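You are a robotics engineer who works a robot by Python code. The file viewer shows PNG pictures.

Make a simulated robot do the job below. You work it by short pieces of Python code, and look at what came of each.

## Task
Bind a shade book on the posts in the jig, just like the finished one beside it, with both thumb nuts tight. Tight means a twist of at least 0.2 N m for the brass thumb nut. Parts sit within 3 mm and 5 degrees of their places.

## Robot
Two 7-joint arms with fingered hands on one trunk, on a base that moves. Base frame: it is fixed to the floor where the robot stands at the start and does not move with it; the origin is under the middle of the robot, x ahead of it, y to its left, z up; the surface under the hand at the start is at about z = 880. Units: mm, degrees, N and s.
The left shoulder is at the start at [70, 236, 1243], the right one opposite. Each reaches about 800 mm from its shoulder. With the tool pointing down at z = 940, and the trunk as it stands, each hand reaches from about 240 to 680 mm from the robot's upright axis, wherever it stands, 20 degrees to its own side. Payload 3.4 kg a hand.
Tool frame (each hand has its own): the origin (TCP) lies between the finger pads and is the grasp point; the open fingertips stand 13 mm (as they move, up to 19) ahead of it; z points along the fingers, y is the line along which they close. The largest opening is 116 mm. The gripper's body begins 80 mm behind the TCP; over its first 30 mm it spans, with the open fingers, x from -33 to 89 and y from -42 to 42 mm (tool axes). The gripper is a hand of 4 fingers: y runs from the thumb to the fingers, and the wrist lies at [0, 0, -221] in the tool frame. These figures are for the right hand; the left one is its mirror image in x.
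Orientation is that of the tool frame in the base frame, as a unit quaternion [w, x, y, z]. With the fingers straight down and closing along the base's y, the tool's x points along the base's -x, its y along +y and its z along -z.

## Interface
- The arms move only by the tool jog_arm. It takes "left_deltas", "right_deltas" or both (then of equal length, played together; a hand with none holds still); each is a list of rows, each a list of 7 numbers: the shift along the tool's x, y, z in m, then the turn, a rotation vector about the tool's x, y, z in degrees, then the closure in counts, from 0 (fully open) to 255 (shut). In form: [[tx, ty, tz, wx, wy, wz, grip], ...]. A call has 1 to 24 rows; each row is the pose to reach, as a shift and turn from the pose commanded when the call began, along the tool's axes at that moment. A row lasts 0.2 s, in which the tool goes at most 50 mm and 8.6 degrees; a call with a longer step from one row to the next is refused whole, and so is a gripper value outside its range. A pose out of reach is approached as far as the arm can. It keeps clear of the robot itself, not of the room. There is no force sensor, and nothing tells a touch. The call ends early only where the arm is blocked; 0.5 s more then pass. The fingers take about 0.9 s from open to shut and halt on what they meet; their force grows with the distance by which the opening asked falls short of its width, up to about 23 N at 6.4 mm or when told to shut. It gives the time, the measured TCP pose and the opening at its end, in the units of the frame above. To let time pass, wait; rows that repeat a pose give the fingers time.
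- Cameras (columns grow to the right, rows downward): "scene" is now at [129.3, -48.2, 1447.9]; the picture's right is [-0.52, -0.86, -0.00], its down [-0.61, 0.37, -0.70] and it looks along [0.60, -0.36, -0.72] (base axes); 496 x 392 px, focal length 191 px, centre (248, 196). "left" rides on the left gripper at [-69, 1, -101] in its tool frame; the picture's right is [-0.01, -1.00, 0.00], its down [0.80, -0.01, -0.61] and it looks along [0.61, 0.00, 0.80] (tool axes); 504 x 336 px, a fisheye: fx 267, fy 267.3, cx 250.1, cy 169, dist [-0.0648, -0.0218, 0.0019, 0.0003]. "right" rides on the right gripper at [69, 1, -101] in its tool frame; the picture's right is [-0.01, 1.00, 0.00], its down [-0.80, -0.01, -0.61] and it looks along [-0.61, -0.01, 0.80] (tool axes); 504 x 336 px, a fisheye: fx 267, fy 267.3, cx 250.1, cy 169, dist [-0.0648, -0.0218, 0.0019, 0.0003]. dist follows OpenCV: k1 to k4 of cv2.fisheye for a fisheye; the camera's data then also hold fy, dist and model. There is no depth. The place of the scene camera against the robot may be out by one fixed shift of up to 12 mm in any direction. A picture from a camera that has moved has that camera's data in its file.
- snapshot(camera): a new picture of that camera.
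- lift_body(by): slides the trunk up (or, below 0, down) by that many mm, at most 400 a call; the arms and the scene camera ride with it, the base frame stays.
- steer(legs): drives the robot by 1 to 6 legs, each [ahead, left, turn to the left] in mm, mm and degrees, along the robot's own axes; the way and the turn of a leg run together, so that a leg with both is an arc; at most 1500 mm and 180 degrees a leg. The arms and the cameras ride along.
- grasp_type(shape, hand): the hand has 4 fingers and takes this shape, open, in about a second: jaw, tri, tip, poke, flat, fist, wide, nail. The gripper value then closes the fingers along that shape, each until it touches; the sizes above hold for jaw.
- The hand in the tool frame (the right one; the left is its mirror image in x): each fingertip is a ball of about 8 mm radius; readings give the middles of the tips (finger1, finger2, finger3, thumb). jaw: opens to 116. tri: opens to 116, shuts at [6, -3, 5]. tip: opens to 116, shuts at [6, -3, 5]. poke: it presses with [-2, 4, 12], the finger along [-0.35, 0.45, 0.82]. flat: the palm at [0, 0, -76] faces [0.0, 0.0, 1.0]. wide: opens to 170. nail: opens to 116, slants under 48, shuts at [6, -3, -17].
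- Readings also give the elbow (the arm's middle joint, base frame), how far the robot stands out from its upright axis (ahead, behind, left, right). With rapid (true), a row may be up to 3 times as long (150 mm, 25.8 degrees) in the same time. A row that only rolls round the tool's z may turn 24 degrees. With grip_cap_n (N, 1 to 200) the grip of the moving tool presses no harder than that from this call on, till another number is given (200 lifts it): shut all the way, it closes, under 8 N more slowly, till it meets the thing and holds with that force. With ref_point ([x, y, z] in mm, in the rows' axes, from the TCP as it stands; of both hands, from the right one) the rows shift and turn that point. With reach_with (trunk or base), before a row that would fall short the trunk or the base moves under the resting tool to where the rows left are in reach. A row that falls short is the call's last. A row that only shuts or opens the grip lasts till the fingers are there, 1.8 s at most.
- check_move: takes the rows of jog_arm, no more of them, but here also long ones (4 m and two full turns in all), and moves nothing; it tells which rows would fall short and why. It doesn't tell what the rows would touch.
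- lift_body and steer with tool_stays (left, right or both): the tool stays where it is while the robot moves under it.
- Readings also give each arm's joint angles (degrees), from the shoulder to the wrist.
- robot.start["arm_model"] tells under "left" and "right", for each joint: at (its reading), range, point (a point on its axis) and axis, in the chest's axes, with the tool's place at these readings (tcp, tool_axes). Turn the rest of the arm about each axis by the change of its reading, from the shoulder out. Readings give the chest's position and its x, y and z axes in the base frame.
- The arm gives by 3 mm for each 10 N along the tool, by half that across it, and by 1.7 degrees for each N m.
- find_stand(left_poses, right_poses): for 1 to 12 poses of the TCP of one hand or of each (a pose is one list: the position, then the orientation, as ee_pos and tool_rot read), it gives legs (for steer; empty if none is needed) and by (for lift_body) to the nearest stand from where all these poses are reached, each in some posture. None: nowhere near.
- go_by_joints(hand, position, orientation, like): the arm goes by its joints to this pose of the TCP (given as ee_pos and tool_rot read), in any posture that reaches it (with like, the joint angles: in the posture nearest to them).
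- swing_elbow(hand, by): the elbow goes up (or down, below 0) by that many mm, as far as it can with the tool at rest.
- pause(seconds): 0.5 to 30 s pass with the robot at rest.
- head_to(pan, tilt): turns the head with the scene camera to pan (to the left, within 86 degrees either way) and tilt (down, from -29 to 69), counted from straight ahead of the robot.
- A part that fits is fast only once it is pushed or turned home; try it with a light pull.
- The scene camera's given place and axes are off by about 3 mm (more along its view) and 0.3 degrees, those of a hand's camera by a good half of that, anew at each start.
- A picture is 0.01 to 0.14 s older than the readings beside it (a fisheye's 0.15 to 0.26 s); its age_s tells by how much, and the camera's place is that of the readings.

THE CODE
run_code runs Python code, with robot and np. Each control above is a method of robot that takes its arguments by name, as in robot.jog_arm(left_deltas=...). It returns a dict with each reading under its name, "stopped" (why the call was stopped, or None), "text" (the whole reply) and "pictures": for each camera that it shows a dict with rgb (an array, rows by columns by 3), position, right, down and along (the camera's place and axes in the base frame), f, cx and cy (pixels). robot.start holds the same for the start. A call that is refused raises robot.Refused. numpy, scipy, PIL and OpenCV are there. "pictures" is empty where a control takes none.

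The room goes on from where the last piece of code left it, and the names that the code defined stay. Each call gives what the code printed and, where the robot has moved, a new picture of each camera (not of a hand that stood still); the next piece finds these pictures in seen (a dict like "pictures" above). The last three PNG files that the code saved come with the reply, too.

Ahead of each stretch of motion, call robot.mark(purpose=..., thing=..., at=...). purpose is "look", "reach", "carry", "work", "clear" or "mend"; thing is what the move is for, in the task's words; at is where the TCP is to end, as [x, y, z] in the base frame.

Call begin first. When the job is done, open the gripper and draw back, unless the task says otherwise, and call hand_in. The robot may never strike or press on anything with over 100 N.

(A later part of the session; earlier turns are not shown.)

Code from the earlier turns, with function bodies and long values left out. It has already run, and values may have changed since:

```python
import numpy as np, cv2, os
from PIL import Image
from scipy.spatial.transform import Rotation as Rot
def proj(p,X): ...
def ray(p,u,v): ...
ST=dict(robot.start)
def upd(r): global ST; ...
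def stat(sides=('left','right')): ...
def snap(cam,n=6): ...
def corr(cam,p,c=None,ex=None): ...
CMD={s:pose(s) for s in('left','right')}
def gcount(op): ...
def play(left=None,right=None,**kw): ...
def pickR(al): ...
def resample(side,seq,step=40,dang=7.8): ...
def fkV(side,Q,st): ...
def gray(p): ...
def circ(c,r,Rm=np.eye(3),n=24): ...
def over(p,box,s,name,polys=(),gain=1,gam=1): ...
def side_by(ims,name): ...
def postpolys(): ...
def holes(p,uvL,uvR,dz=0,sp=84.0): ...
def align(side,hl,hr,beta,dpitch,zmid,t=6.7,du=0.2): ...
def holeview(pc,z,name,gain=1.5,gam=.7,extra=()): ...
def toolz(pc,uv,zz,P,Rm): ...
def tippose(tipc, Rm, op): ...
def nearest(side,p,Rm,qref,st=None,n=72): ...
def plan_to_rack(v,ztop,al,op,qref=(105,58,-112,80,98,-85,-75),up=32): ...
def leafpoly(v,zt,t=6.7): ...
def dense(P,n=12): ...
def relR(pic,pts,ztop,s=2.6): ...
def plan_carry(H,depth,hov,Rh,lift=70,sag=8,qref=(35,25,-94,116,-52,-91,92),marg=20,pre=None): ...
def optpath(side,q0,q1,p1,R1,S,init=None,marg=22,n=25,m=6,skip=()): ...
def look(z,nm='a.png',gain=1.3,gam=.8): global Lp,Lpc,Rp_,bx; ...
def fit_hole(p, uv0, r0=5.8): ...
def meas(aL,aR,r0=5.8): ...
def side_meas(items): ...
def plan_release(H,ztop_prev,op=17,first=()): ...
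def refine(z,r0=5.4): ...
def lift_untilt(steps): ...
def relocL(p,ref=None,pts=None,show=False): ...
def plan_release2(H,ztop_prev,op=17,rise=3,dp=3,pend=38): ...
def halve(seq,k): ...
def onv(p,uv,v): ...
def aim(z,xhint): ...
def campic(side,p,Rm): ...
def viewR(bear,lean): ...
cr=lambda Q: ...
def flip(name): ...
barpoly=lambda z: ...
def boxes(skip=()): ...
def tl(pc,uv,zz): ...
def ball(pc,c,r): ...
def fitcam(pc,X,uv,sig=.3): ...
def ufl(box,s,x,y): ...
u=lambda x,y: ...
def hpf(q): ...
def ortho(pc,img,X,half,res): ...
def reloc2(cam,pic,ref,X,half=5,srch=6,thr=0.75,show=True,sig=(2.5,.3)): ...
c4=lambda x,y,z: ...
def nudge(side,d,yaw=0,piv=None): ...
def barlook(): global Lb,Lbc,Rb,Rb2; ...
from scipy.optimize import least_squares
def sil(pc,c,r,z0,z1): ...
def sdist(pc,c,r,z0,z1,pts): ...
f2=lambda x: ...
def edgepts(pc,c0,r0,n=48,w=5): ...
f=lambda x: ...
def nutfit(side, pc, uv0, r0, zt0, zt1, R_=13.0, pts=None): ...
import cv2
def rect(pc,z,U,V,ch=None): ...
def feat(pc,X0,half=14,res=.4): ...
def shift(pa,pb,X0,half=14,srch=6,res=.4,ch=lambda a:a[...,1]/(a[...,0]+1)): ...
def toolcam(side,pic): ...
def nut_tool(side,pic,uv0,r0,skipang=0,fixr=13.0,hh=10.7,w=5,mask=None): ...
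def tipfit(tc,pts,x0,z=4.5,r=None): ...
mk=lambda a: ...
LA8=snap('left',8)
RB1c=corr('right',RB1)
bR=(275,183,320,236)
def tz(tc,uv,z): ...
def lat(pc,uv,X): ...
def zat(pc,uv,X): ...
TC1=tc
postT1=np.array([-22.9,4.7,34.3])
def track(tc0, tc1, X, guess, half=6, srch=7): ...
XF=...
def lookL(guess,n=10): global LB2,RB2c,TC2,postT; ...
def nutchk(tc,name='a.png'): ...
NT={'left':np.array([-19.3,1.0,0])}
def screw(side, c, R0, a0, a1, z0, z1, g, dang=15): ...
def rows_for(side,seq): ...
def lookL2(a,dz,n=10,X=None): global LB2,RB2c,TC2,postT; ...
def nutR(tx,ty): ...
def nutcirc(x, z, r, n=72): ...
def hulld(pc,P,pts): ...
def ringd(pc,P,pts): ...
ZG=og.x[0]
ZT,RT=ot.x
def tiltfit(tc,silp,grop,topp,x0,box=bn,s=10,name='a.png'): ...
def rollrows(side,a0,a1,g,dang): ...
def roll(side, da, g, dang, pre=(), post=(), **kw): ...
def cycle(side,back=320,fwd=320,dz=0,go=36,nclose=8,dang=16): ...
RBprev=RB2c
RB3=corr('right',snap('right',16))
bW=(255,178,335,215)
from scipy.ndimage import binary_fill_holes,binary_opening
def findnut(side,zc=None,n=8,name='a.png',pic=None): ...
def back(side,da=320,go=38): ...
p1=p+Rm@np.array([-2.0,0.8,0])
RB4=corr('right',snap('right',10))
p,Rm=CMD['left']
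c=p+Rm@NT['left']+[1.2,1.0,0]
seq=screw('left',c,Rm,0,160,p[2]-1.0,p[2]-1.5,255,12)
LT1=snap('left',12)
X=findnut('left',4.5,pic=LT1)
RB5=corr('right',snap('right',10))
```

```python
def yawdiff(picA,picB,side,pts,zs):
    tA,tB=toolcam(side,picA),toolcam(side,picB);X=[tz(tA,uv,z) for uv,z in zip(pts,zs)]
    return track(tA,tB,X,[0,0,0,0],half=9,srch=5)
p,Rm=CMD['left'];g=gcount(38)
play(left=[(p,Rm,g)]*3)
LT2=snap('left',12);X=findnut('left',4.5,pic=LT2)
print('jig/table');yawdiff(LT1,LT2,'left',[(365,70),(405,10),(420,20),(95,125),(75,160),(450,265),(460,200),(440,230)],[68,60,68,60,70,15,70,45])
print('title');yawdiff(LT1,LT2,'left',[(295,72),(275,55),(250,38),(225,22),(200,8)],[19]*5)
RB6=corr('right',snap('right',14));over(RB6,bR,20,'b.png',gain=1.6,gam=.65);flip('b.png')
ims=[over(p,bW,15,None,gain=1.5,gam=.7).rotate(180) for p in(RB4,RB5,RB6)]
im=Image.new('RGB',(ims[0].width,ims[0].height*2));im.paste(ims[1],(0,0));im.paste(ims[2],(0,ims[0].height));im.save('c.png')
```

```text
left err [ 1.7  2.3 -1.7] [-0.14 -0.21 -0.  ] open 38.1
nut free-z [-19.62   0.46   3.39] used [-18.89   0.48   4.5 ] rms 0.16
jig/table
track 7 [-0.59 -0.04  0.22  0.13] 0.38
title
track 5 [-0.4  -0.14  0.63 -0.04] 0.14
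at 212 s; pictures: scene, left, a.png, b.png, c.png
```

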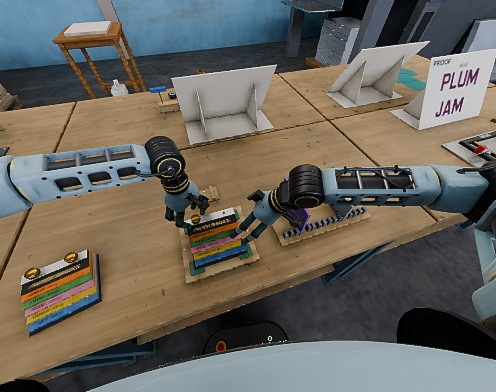

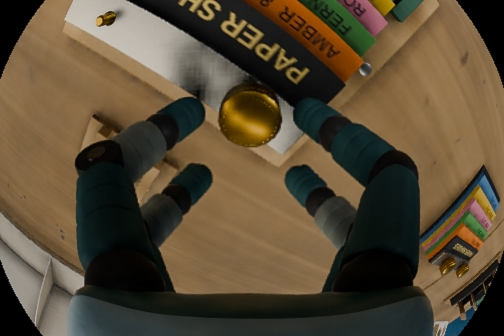

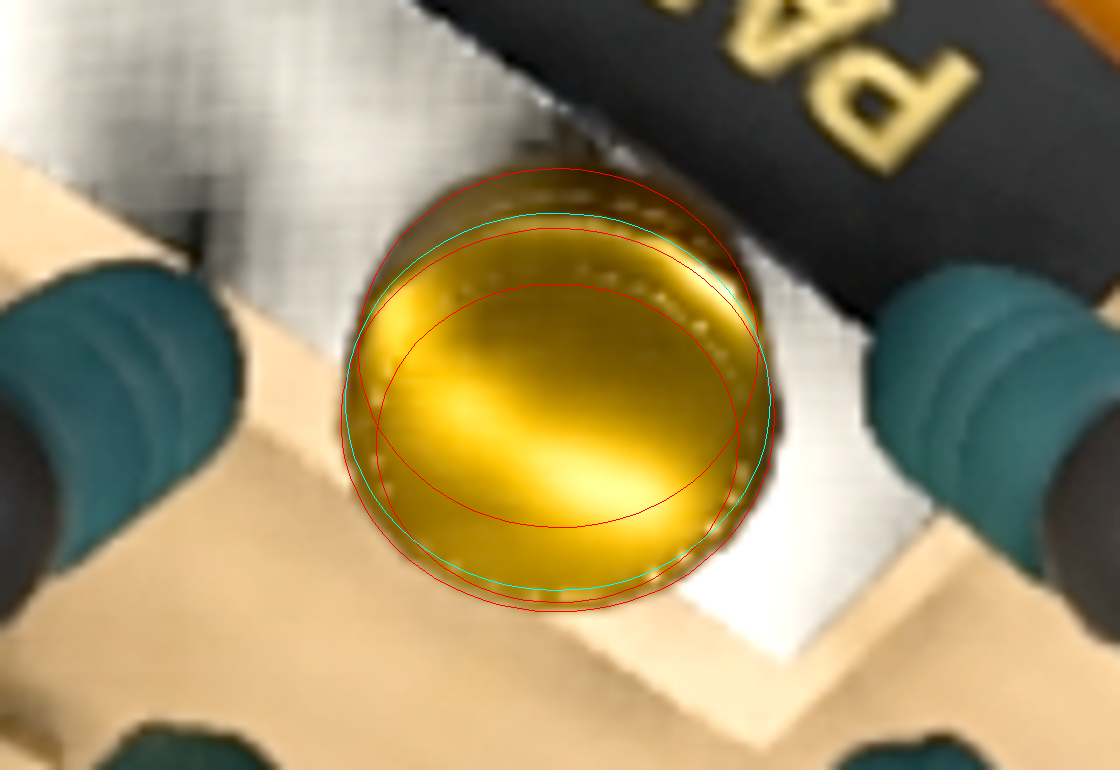

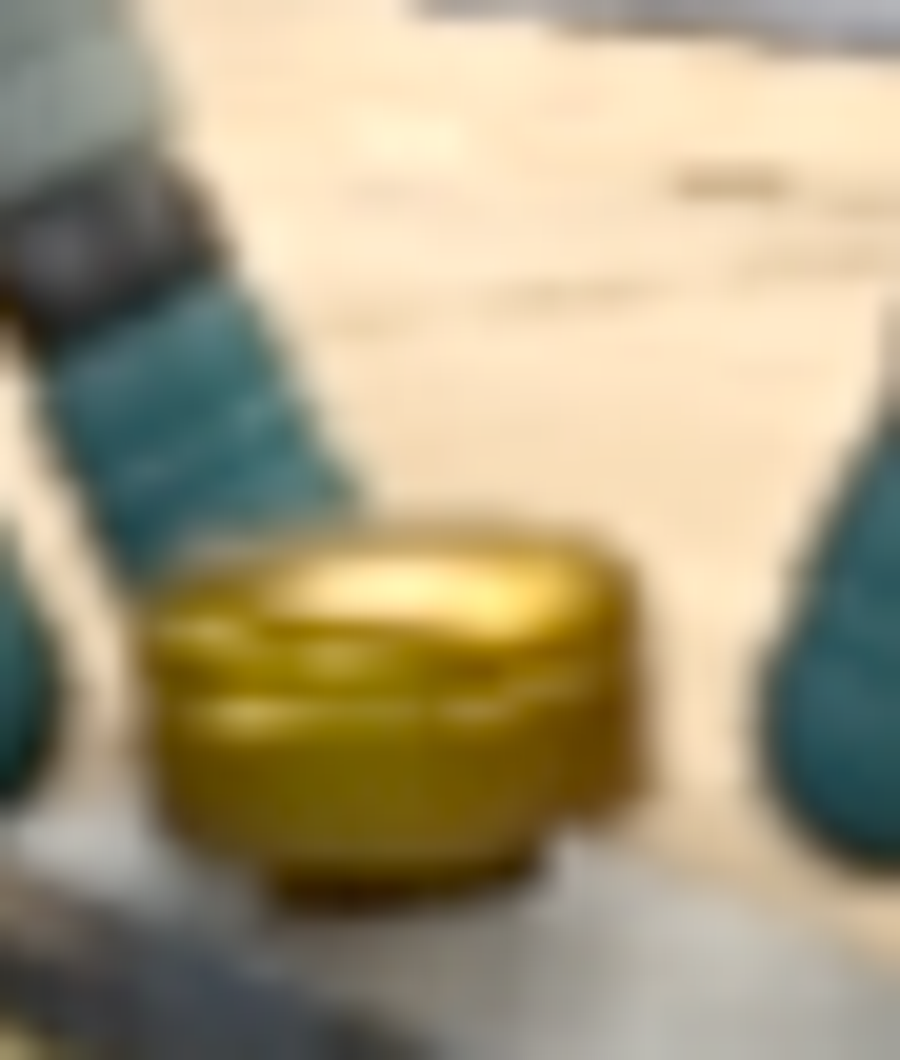

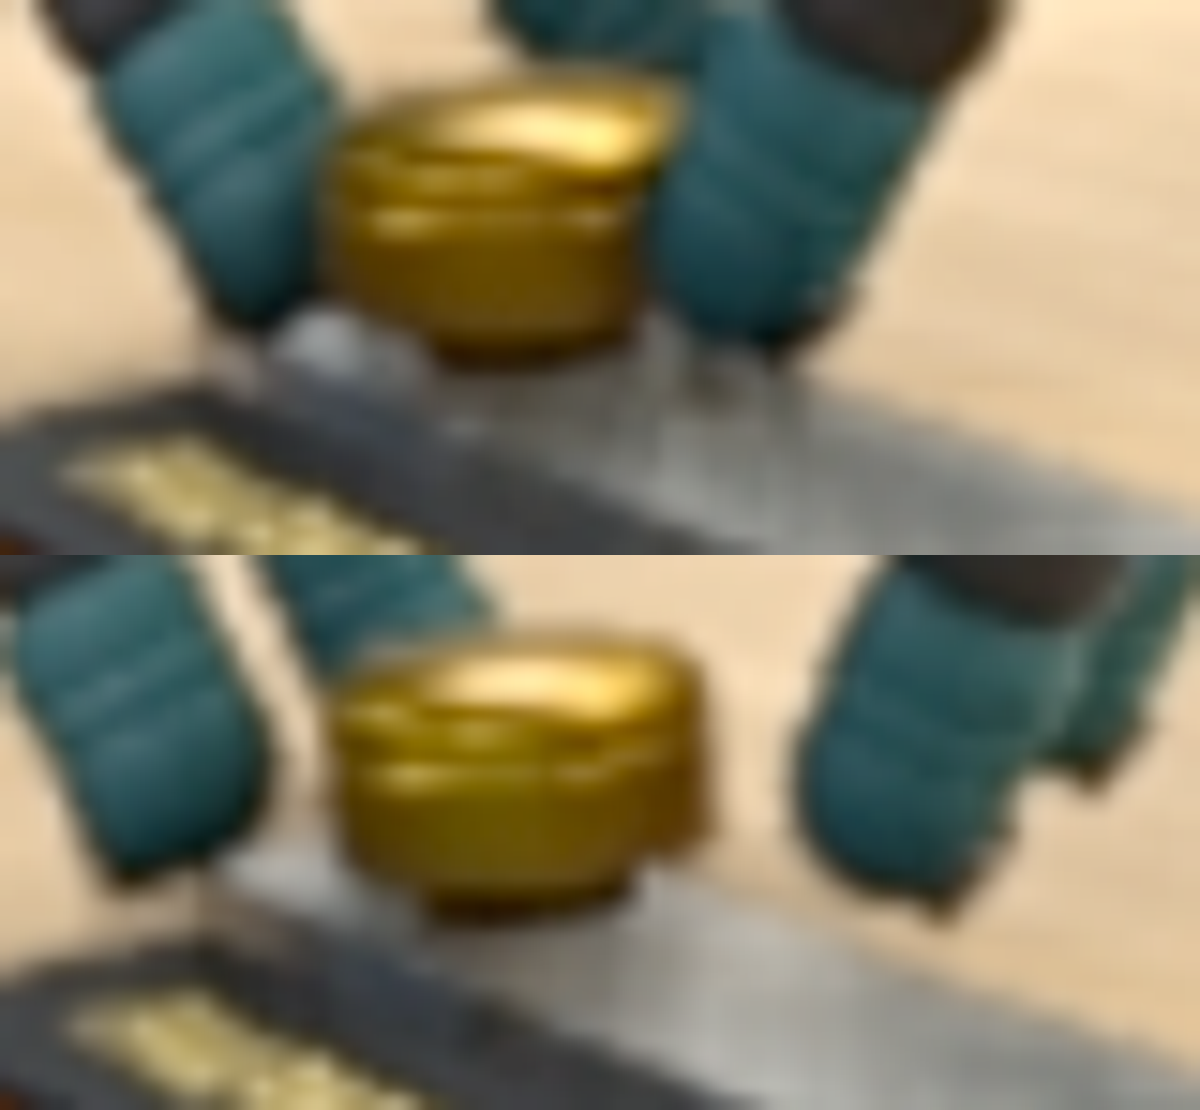

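```python
def reg(pa,pb,box,srch=4,S_=8):
    g=lambda p:cv2.resize(p['rgb'].astype(np.float32).mean(2),None,fx=S_,fy=S_,interpolation=cv2.INTER_CUBIC)
    A=g(pa)[box[1]*S_:box[3]*S_,box[0]*S_:box[2]*S_];Bm=g(pb)[(box[1]-srch)*S_:(box[3]+srch)*S_,(box[0]-srch)*S_:(box[2]+srch)*S_]
    m=cv2.matchTemplate(Bm,A,cv2.TM_CCOEFF_NORMED);i,j=np.unravel_index(m.argmax(),m.shape);return (-(j/S_-srch),-(i/S_-srch),round(float(m.max()),2))
def groove(p,x0=297,x1=310):
    a=p['rgb'][186:212,x0:x1].astype(float);pr=a[...,1].mean(1)[::-1];return pr.round().astype(int)
for nm,p in(('nonut',RB1c),('s2',RBprev),('s3',RB3),('s4mid',RB4),('s4',RB5),('open',RB6)):
    print(nm,'text',reg(RB1c,p,(312,172,334,188)),'rpost',reg(RB1c,p,(238,166,256,186)),'jig',reg(RB1c,p,(240,44,275,66)),'stand',reg(RB1c,p,(150,140,200,180)))
for nm,p in(('s2',RBprev),('s3',RB3),('s4mid',RB4),('s4',RB5),('open',RB6)): print(nm,groove(p))
ims=[over(p,(235,160,340,215),11,None,gain=1.5,gam=.7).rotate(180) for p in(RB1c,RB6)]
im=Image.new('RGB',(ims[0].width,ims[0].height*2));im.paste(ims[0],(0,0));im.paste(ims[1],(0,ims[0].height));im.save('c.png')
```

```text
nonut text (np.float64(-0.0), np.float64(-0.0), 1.0) rpost (np.float64(-0.0), np.float64(-0.0), 1.0) jig (np.float64(-0.0), np.float64(-0.0), 1.0) stand (np.float64(-0.0), np.float64(-0.0), 1.0)
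s2 text (np.float64(-1.0), np.float64(0.125), 0.98) rpost (np.float64(-0.625), np.float64(-0.25), 0.9) jig (np.float64(-0.25), np.float64(0.125), 0.99) stand (np.float64(-0.0), np.float64(-0.0), 0.99)
s3 text (np.float64(-1.25), np.float64(-0.125), 0.96) rpost (np.float64(-1.25), np.float64(-0.5), 0.93) jig (np.float64(-0.75), np.float64(0.625), 0.98) stand (np.float64(-0.25), np.float64(-0.125), 0.99)
s4mid text (np.float64(-1.25), np.float64(-1.25), 0.94) rpost (np.float64(0.125), np.float64(-0.375), 0.84) jig (np.float64(-0.125), np.float64(1.375), 0.98) stand (np.float64(0.25), np.float64(-0.0), 0.99)
s4 text (np.float64(-0.25), np.float64(-0.0), 0.98) rpost (np.float64(-0.0), np.float64(-0.375), 0.94) jig (np.float64(0.5), np.float64(-0.0), 0.99) stand (np.float64(0.125), np.float64(0.125), 0.99)
open text (np.float64(-0.0), np.float64(-0.0), 0.98) rpost (np.float64(-0.0), np.float64(-0.5), 0.95) jig (np.float64(0.25), np.float64(0.125), 0.99) stand (np.float64(0.125), np.float64(0.125), 0.99)
s2 [ 79  71  87 106  81  68  58  36  32  44  53  36  30  29  28  28  28  26  21  24  27  31  37  38  37  33]
s3 [ 94  75  79 104 117  82  56  62  45  44  52  36  30  29  29  29  28  24  17  16  21  26  30  32  35  37]
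s4mid [ 77  78  95 108  73  61  52  19   8  11  12   9   8   8   8   8   8   8  10  13  19  24  24  22  22  22]
s4 [ 92  92  80  68  88 101  88  52  55  48  38  52  41  28  26  26  26  25  24  19  17  20  30  32  32  36]
open [ 75  69  65  73  96 108  96  62  59  51  44  60  47  33  30  30  29  28  27  18  14  20  32  37  39  38]
at 212 s; pictures: c.png
```

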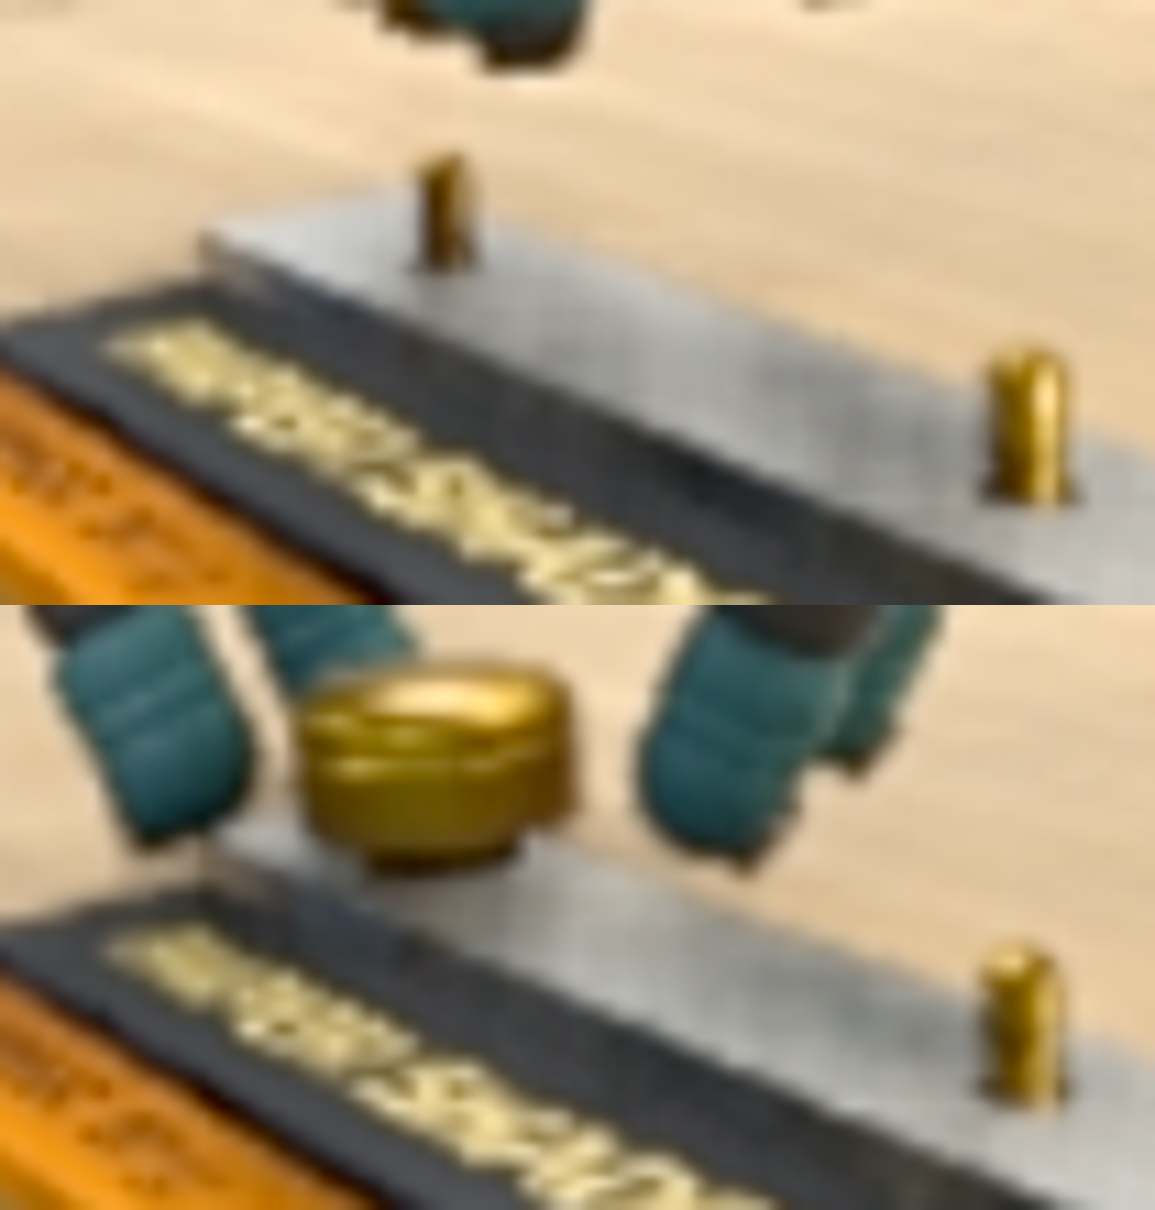

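```python
PT=[(365,70),(405,10),(420,20),(95,125),(75,160),(450,265),(460,200),(440,230),(350,92),(425,35),(100,112)];ZS=[68,60,68,60,70,22,66,50,68,70,62]
def camrot(picA,picB,side,boxes=None,guess=0):
    # rigid 6-dof change of the camera against far, fixed things; returns the turn about tool z (hand's, degrees)
    tA,tB=toolcam(side,picA),toolcam(side,picB)
    gA=np.clip(tA['rgb'].mean(2)*1.5,0,255).astype(np.uint8);gB=np.clip(tB['rgb'].mean(2)*1.5*tA['rgb'].mean()/tB['rgb'].mean(),0,255).astype(np.uint8)
    m=np.zeros_like(gA);m[8:300,8:66]=255;m[8:300,432:496]=255
    yy,xx=np.mgrid[:336,:504];m[np.hypot(xx-250,yy-169)>246]=0
    pa=cv2.goodFeaturesToTrack(gA,80,.02,6,mask=m).reshape(-1,2)
    rays=np.array([ray(tA,*p) for p in pa]);t=np.where(rays[:,2]>.15,(74-tA['position'][2])/np.maximum(rays[:,2],.15),2000);X=tA['position']+rays*t[:,None]
    c=np.r_[NT[side][:2],0];f=lambda x:Rot.from_rotvec(np.radians(x[3:])).apply(X-c)+c+x[:3]
    x=np.array([0,0,0,0,0,-guess],float)
    pb,st,er=cv2.calcOpticalFlowPyrLK(gA,gB,pa.astype(np.float32),proj(tB,f(x)).astype(np.float32),winSize=(13,13),maxLevel=1,flags=cv2.OPTFLOW_USE_INITIAL_FLOW)
    ok=st.ravel()==1
    o=least_squares(lambda x:np.r_[(proj(tB,f(x))-pb)[ok].ravel(),x[:3]*.1,x[3:5]*.3],x,loss='cauchy',f_scale=.2)
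    print('  n',ok.sum(),'scene move',o.x.round(2),'mad',np.median(np.abs(o.fun)).round(2));return -o.x[5]
print('release earlier',camrot(LT1,LT2,'left'))
p,Rm=CMD['left'];play(left=[(p,Rm,255)]*9);print(ST['left_fingertips'])
LT3=snap('left',12);print('closing',camrot(LT2,LT3,'left'))
p,Rm=CMD['left'];c=p+Rm@NT['left']
seq=screw('left',c,Rm,0,9,p[2],p[2]-0.7,255,1.0)
play(left=seq);print(ST['left_fingertips']);stat()
LT4=snap('left',12);print('twist 9',camrot(LT3,LT4,'left',guess=9));X=findnut('left',3.5,pic=LT4)
```

```text
n 65 scene move [-1.03 -0.58  0.26 -0.04  0.08  0.07] mad 0.1
release earlier -0.0722711039293938
left err [ 2.1  2.4 -1.9] [-0.14 -0.21  0.81] open 18.0
[[-19.6, 23.7, 3.5], [18.7, 3.7, 4.2], [18.9, -5.8, 4.4], [-19.5, -19.4, 4.4]]
  n 63 scene move [ 0.14  0.22 -1.24  0.04 -0.03  0.22] mad 0.13
closing -0.22400046532333523
left err [ 2.   2.6 -1.7] [-0.31 -0.15  0.24] open 16.8
[[-18.7, 18.7, 3.6], [18.7, 3.7, 4.2], [18.9, -5.8, 4.4], [-18.8, -17.1, 3.4]]
t 217.5 stand [ 190.  -100.7   -9.8 1244.1]
left [655.7 -67.4 952.3] x [ 0.88  0.48 -0.  ] z [ 0.   -0.01 -1.  ] open 16.8 q [90.4, 36.4, -102.6, 103.5, -92.9, 77.5, -163.9] elbow [ 555.  217. 1241.]
right [ 589.3 -221.9  961.4] x [-0.51 -0.66 -0.55] z [ 0.34  0.43 -0.84] open 116.0 q [76.9, 53.7, -95.9, 127.1, 64.2, -49.6, -72.8] elbow [ 361. -574. 1200.]
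  n 63 scene move [-0.63  0.97 -1.21 -0.23  0.2  -8.77] mad 0.39
twist 9 8.769263502605858
nut free-z [-19.65   1.55   2.09] used [-18.7    1.56   3.5 ] rms 0.26
at 217 s; pictures: scene, left, a.png
```

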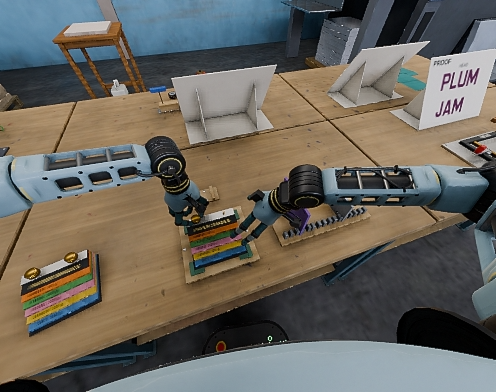

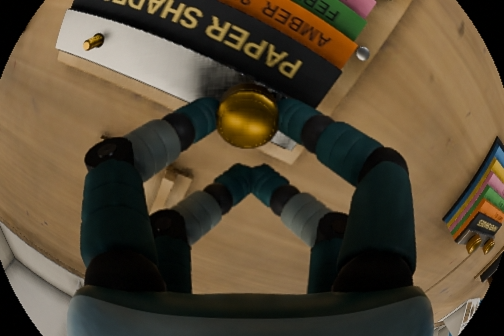

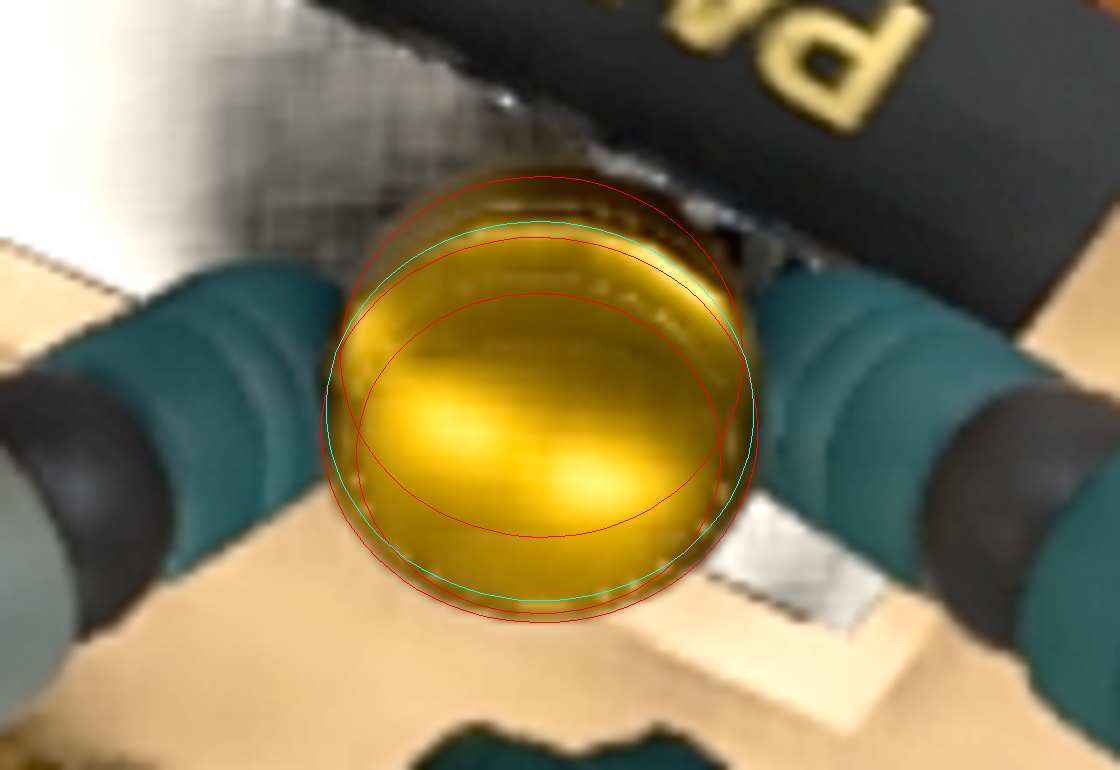

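```python
RB7=corr('right',snap('right',10));over(RB7,(262,178,330,222),15,'b.png',gain=1.6,gam=.65);flip('b.png')
print(ST['left_joint angles'],ST['left_tool_rot'])
p,Rm=CMD['left'];play(left=[(p,Rm,gcount(38))]*3);print(ST['left_joint angles'],ST['left_tool_rot'])
LT5=snap('left',12);print('spring',camrot(LT4,LT5,'left'));print('total from open',camrot(LT2,LT5,'left',guess=9))
print('title');yawdiff(LT4,LT5,'left',[(290,68),(265,52),(240,38),(215,27),(190,15)],[18]*5)
X=findnut('left',3.0,pic=LT5)
```

```text
[90.4, 36.4, -102.6, 103.5, -92.9, 77.5, -163.9] [0.003, 0.998, 0.066, 0.0]
left err [0.8 2.7 0.4] [-0.1  -0.05  0.12] open 37.9
[90.5, 36.3, -102.5, 103.3, -92.6, 77.8, -164.2] [0.001, 0.998, 0.065, 0.0]
  n 48 scene move [-0.25 -0.35  1.04 -0.17 -0.   -0.11] mad 0.14
spring 0.10693046433384891
  n 58 scene move [-1.12  3.38 -1.63 -0.04 -0.15 -8.71] mad 0.39
total from open 8.706827003305834
title
track 5 [ 0.03  0.2   1.06 -0.17] 0.02
nut free-z [-19.77   1.71   2.97] used [-19.75   1.71   3.  ] rms 0.14
at 219 s; pictures: scene, left, b.png, a.png
```

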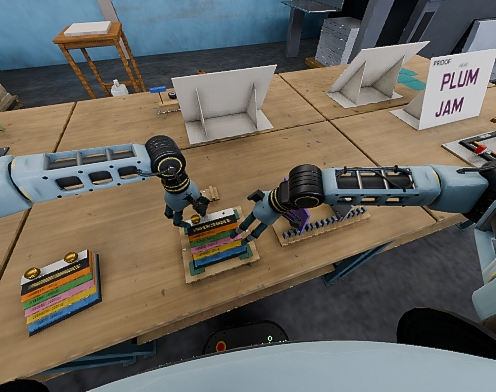

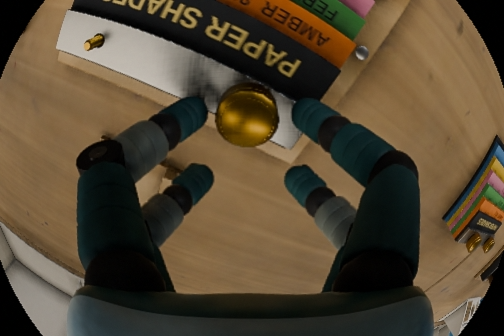

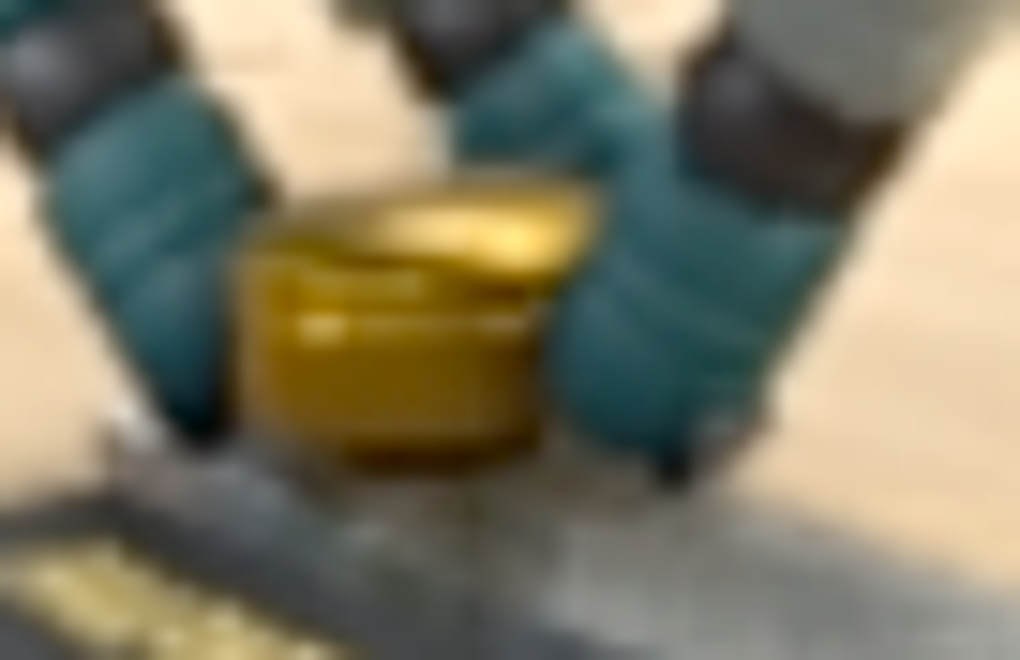

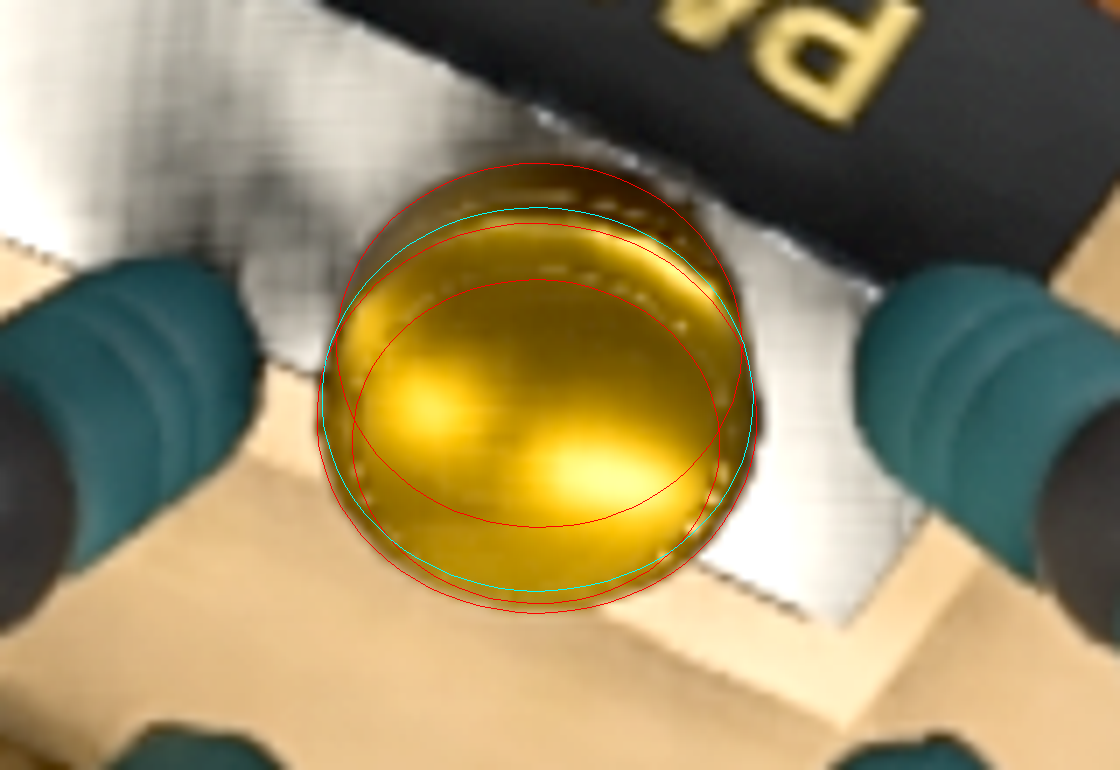

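```python
p,Rm=CMD['left'];c=p+Rm@NT['left']+[-0.3,0.2,0];g=gcount(38)
seq=screw('left',c,Rm,0,-325,p[2]+4.5,p[2]+4.5,g,20)
play(left=[(p+[0,0,3],Rm,g)]+seq+[seq[-1]],rapid=True);stat()
X=findnut('left',7.3)
RB8=corr('right',snap('right',12));over(RB8,bR,20,'b.png',gain=1.6,gam=.65);flip('b.png');print(groove(RB8,303,311),groove(RB6,303,311),reg(RB1c,RB8,(312,172,334,188)))
```

```text
left err [ 1.6  3.7 -0.1] [-0.02  0.11  0.13] open 38.9
t 223.3 stand [ 190.  -100.7   -9.8 1244.6]
left [657.5 -77.5 958.4] x [ 0.99 -0.11 -0.  ] z [-0. -0. -1.] open 38.9 q [85.4, 34.6, -95.6, 101.2, -95.4, 82.7, 160.8] elbow [ 558.  209. 1219.]
right [ 589.3 -221.8  961.4] x [-0.52 -0.66 -0.55] z [ 0.34  0.43 -0.84] open 116.0 q [76.8, 53.7, -96.0, 127.1, 64.2, -49.6, -72.9] elbow [ 359. -574. 1201.]
nut free-z [-18.66   1.46   8.96] used [-19.71   1.45   7.3 ] rms 0.17
[44 43 47 58 60 69 65 45 65 61 43 63 49 30 27 26 25 24 23 21 19 20 27 30 32 35] [44 46 51 61 65 69 68 58 60 49 42 63 48 30 27 26 25 25 25 23 23 26 29 32 32 28] (np.float64(-0.75), np.float64(-0.0), 0.98)
at 223 s; pictures: scene, left, a.png, b.png
```

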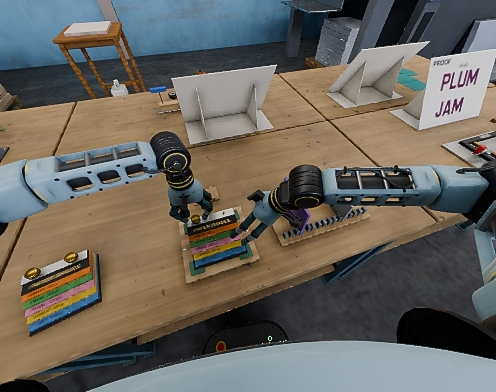

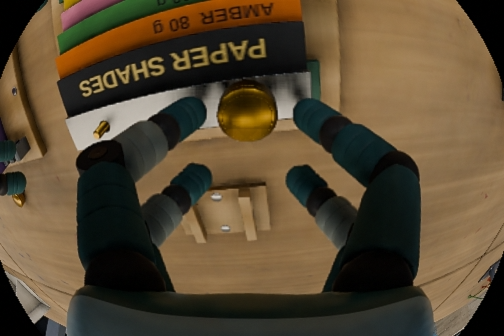

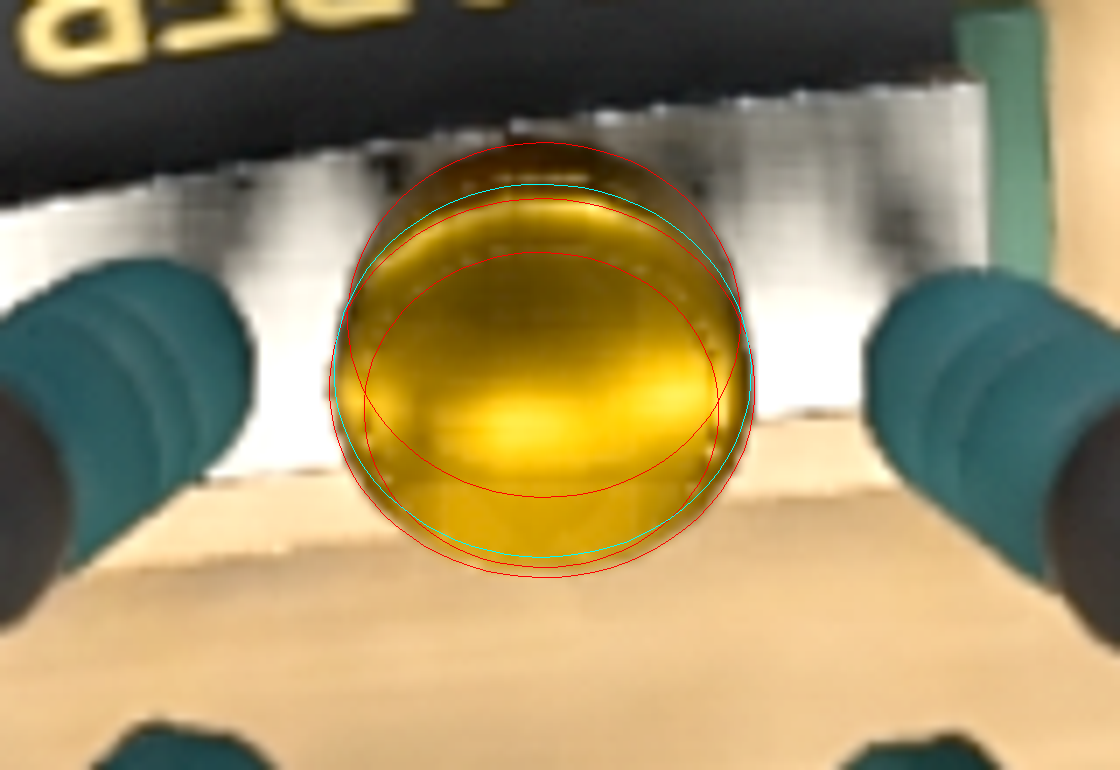

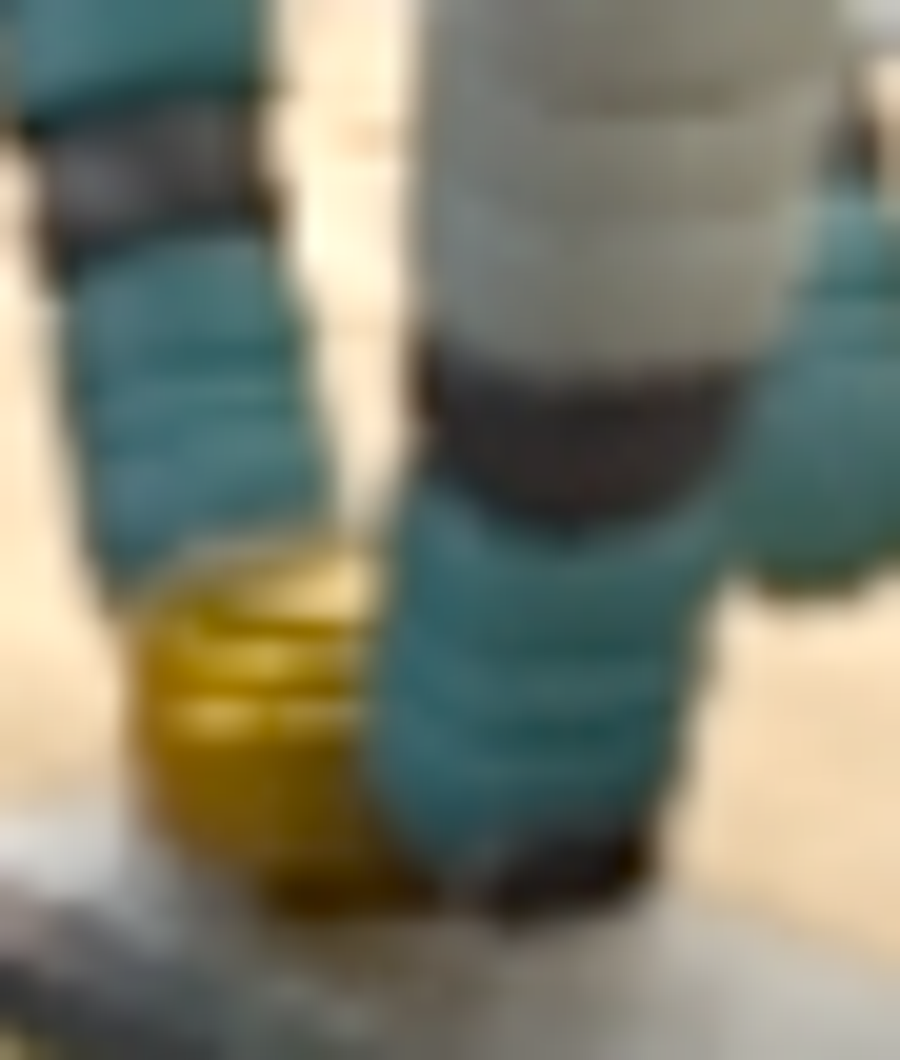

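```python
p,Rm=CMD['left'];p1=p+Rm@np.array([-0.3,1.0,0])
def zbar(tag):
    pic=snap('left',10);tc=toolcam('left',pic);mv=track(TC1,tc,XF,[3.5,-1.5,-14,4],srch=4);print(tag,'post in tool',mv(postT1).round(2),'tips',ST['left_fingertips'][0],ST['left_fingertips'][3],'z',ST['left_ee_pos'][2]);return pic
P0=zbar('open')
play(left=[(p1,Rm,255)]*11);P1=zbar('shut')
play(left=[(p1+[0,0,-z],Rm,255) for z in(1.5,3,3,3)]);P2=zbar('-3')
play(left=[(p1+[0,0,-z],Rm,255) for z in(4.5,6,6,6)]);P3=zbar('-6')
X=findnut('left',5.0,pic=P3)
RB9=corr('right',snap('right',12));over(RB9,bR,20,'b.png',gain=1.6,gam=.65);flip('b.png');print(reg(RB1c,RB9,(312,172,334,188)))
```

```text
track 10 [  3.89  -1.89 -14.25   2.78] 0.02
open post in tool [-19.21   1.69  20.05] tips [-17.9, 27.4, 4.2] [-18.4, -26.4, 3.8] z 958.4
left err [ 1.1  2.7 -0.2] [ 0.1   0.13 -0.1 ] open 15.1
track 10 [  4.58  -3.39 -15.04   3.61] 0.02
shut post in tool [-18.57  -0.14  19.26] tips [-19.6, 19.0, 3.9] [-19.0, -19.7, 3.6] z 958.3
left err [0.6 3.7 1.5] [0.   0.   0.02] open 15.2
track 10 [  5.06  -3.05 -16.27   3.96] 0.02
-3 post in tool [-18.11   0.05  18.03] tips [-19.1, 18.0, 3.9] [-19.4, -17.8, 4.2] z 957.0
left err [0.7 3.1 1.2] [-0.03  0.23  0.13] open 15.3
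track 10 [  5.2   -3.14 -18.6    3.89] 0.02
-6 post in tool [-17.97   0.    15.7 ] tips [-18.8, 17.1, 3.3] [-19.8, -18.6, 2.8] z 953.7
nut free-z [-16.72  -0.15   5.4 ] used [-16.98  -0.15   5.  ] rms 0.2
(np.float64(-0.25), np.float64(0.125), 0.98)
at 228 s; pictures: scene, left, a.png, b.png
```

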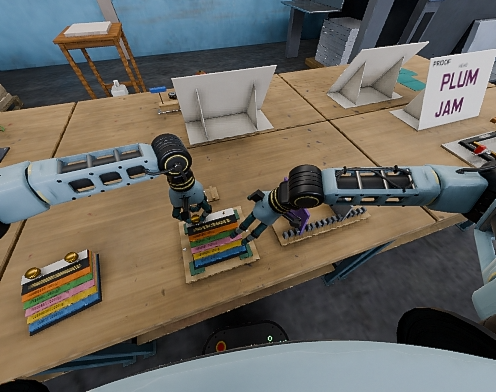

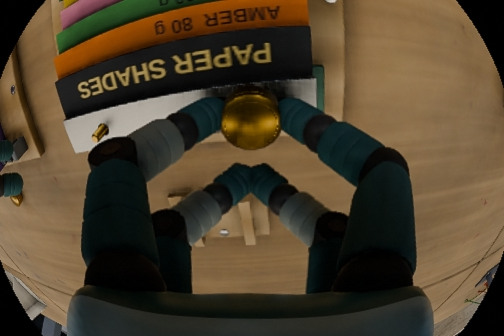

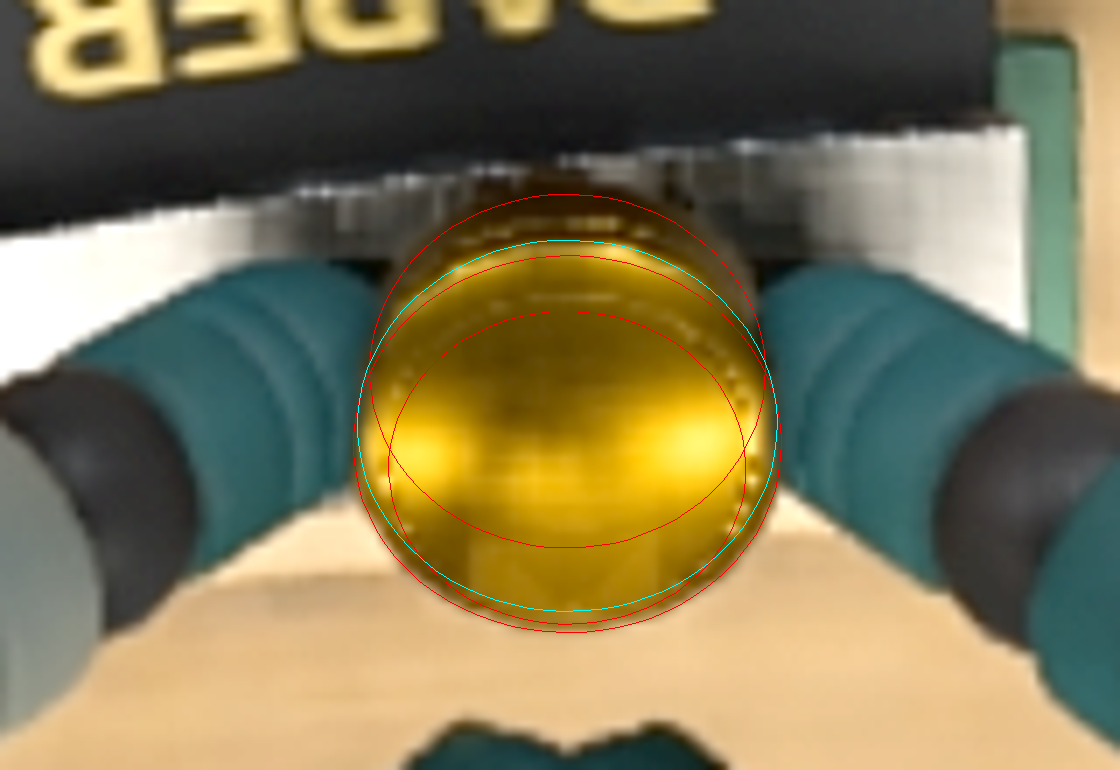

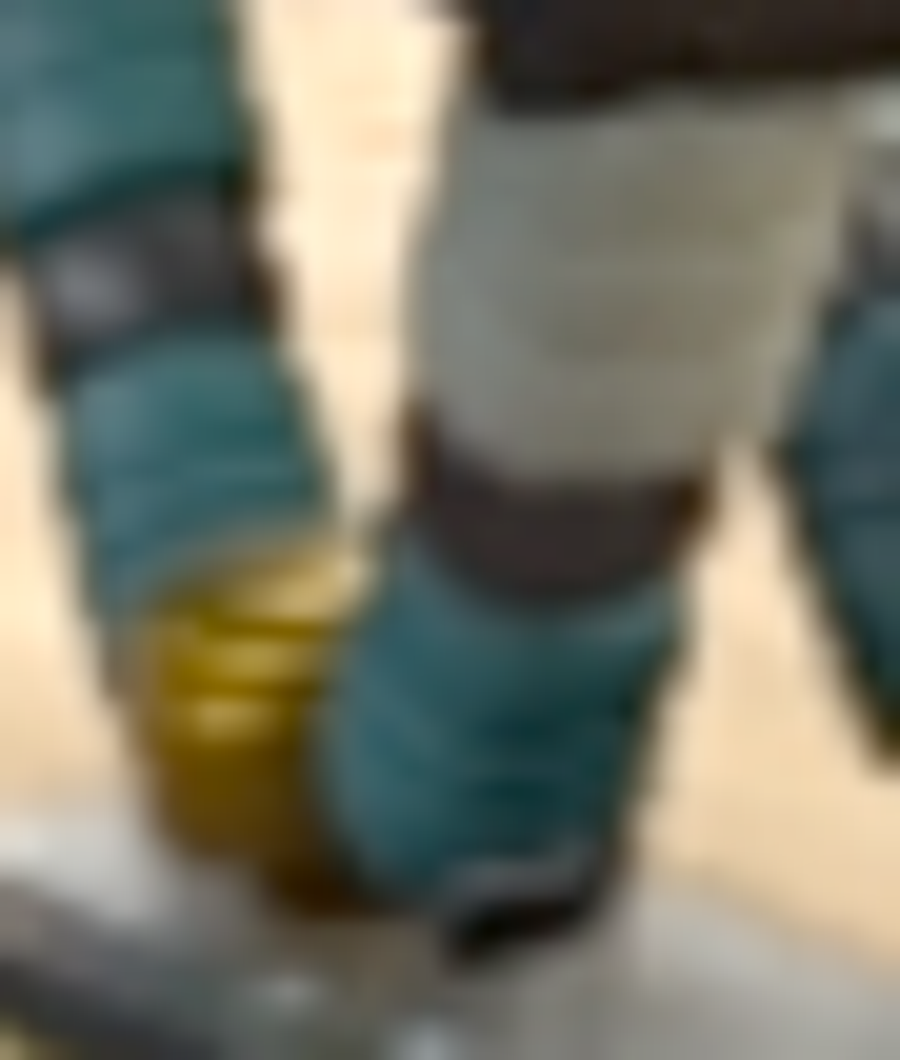

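```python
upd(robot.pause(seconds=2.0));P4=zbar('wait');print(ST['left_fingertips'],ST['left_opening'])
ims=[over(toolcam('left',p),(80,70,420,290),3,None,gain=2,gam=.7) for p in(P1,P4)]
im=Image.new('RGB',(ims[0].width,ims[0].height*2));im.paste(ims[0],(0,0));im.paste(ims[1],(0,ims[0].height));im.save('c.png')
```

```text
track 10 [  5.24  -3.05 -18.8    3.93] 0.02
wait post in tool [-17.93   0.07  15.5 ] tips [-18.8, 17.1, 3.3] [-19.8, -18.6, 2.8] z 953.6
[[-18.8, 17.1, 3.3], [19.2, 3.9, 4.1], [19.7, -6.4, 4.9], [-19.8, -18.6, 2.8]] 15.3
at 230 s; pictures: scene, c.png
```

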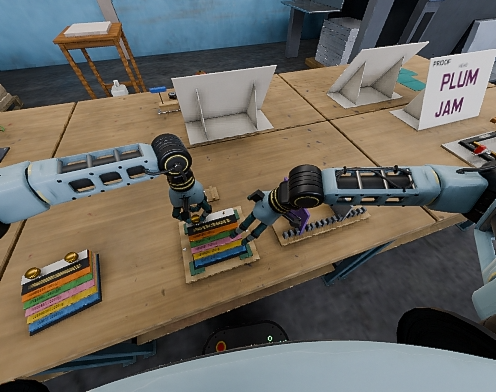

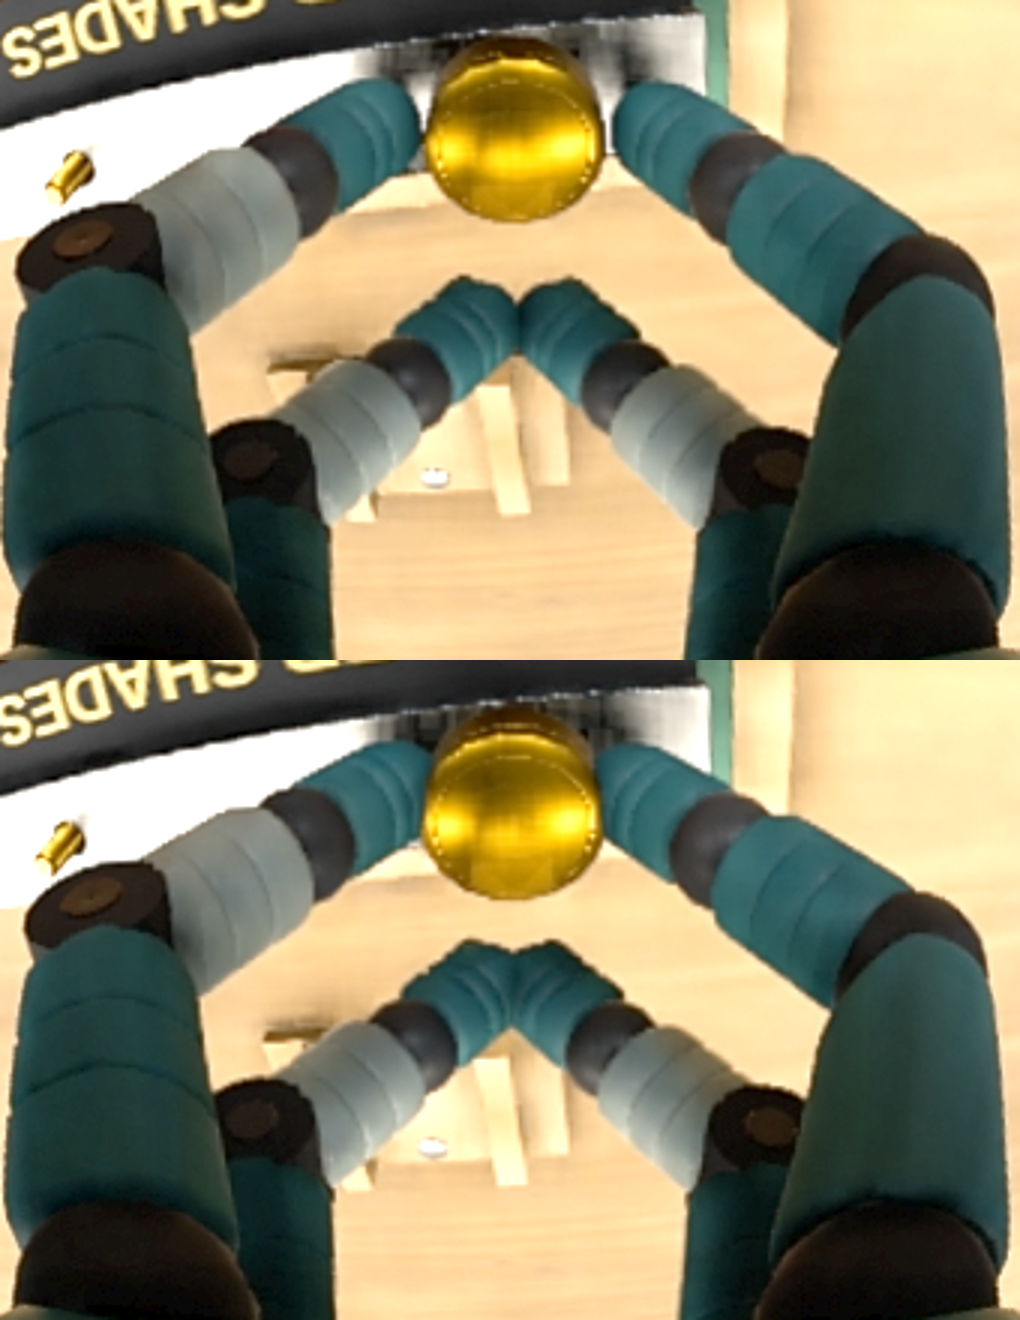

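```python
p,Rm=CMD['left'];z0L=p[2]+6
pc=p+Rm@np.array([0.8,0,0])
at=lambda dz:np.r_[pc[:2],z0L+dz]
play(left=[(p,Rm,gcount(34)),(at(4),Rm,gcount(34)),(at(15),Rm,gcount(34)),(at(15),Rm,gcount(9)),(at(15),Rm,gcount(9))])
def zbar(tag,guess,X=None):
    pic=snap('left',10);tc=toolcam('left',pic);mv=track(TC1,tc,XF,guess,srch=5);print(tag,'post in tool',mv(postT1).round(2),'tips',ST['left_fingertips'][0],ST['left_fingertips'][3],'z',ST['left_ee_pos'][2]);return pic
Q0=zbar('above',[4,-3,0,4]);X=findnut('left',23.5,pic=Q0,name=None)
over(toolcam('left',Q0),(170,50,330,170),7,'a.png',gain=1.7,gam=.7)
RB9=corr('right',snap('right',12));over(RB9,bR,20,'b.png',gain=1.6,gam=.65);flip('b.png')
```

```text
left err [ 1.1  3.2 -1.7] [-0.11 -0.02  0.27] open 10.3
track 10 [ 4.57 -3.28 -1.08  3.92] 0.02
above post in tool [-18.6   -0.16  33.22] tips [-18.4, 10.1, 4.3] [-18.8, -12.2, 4.4] z 971.8
nut free-z [12.41 -1.24 86.95] used [-7.52  9.26 23.5 ] rms 5.85
at 233 s; pictures: scene, left, a.png, b.png
```

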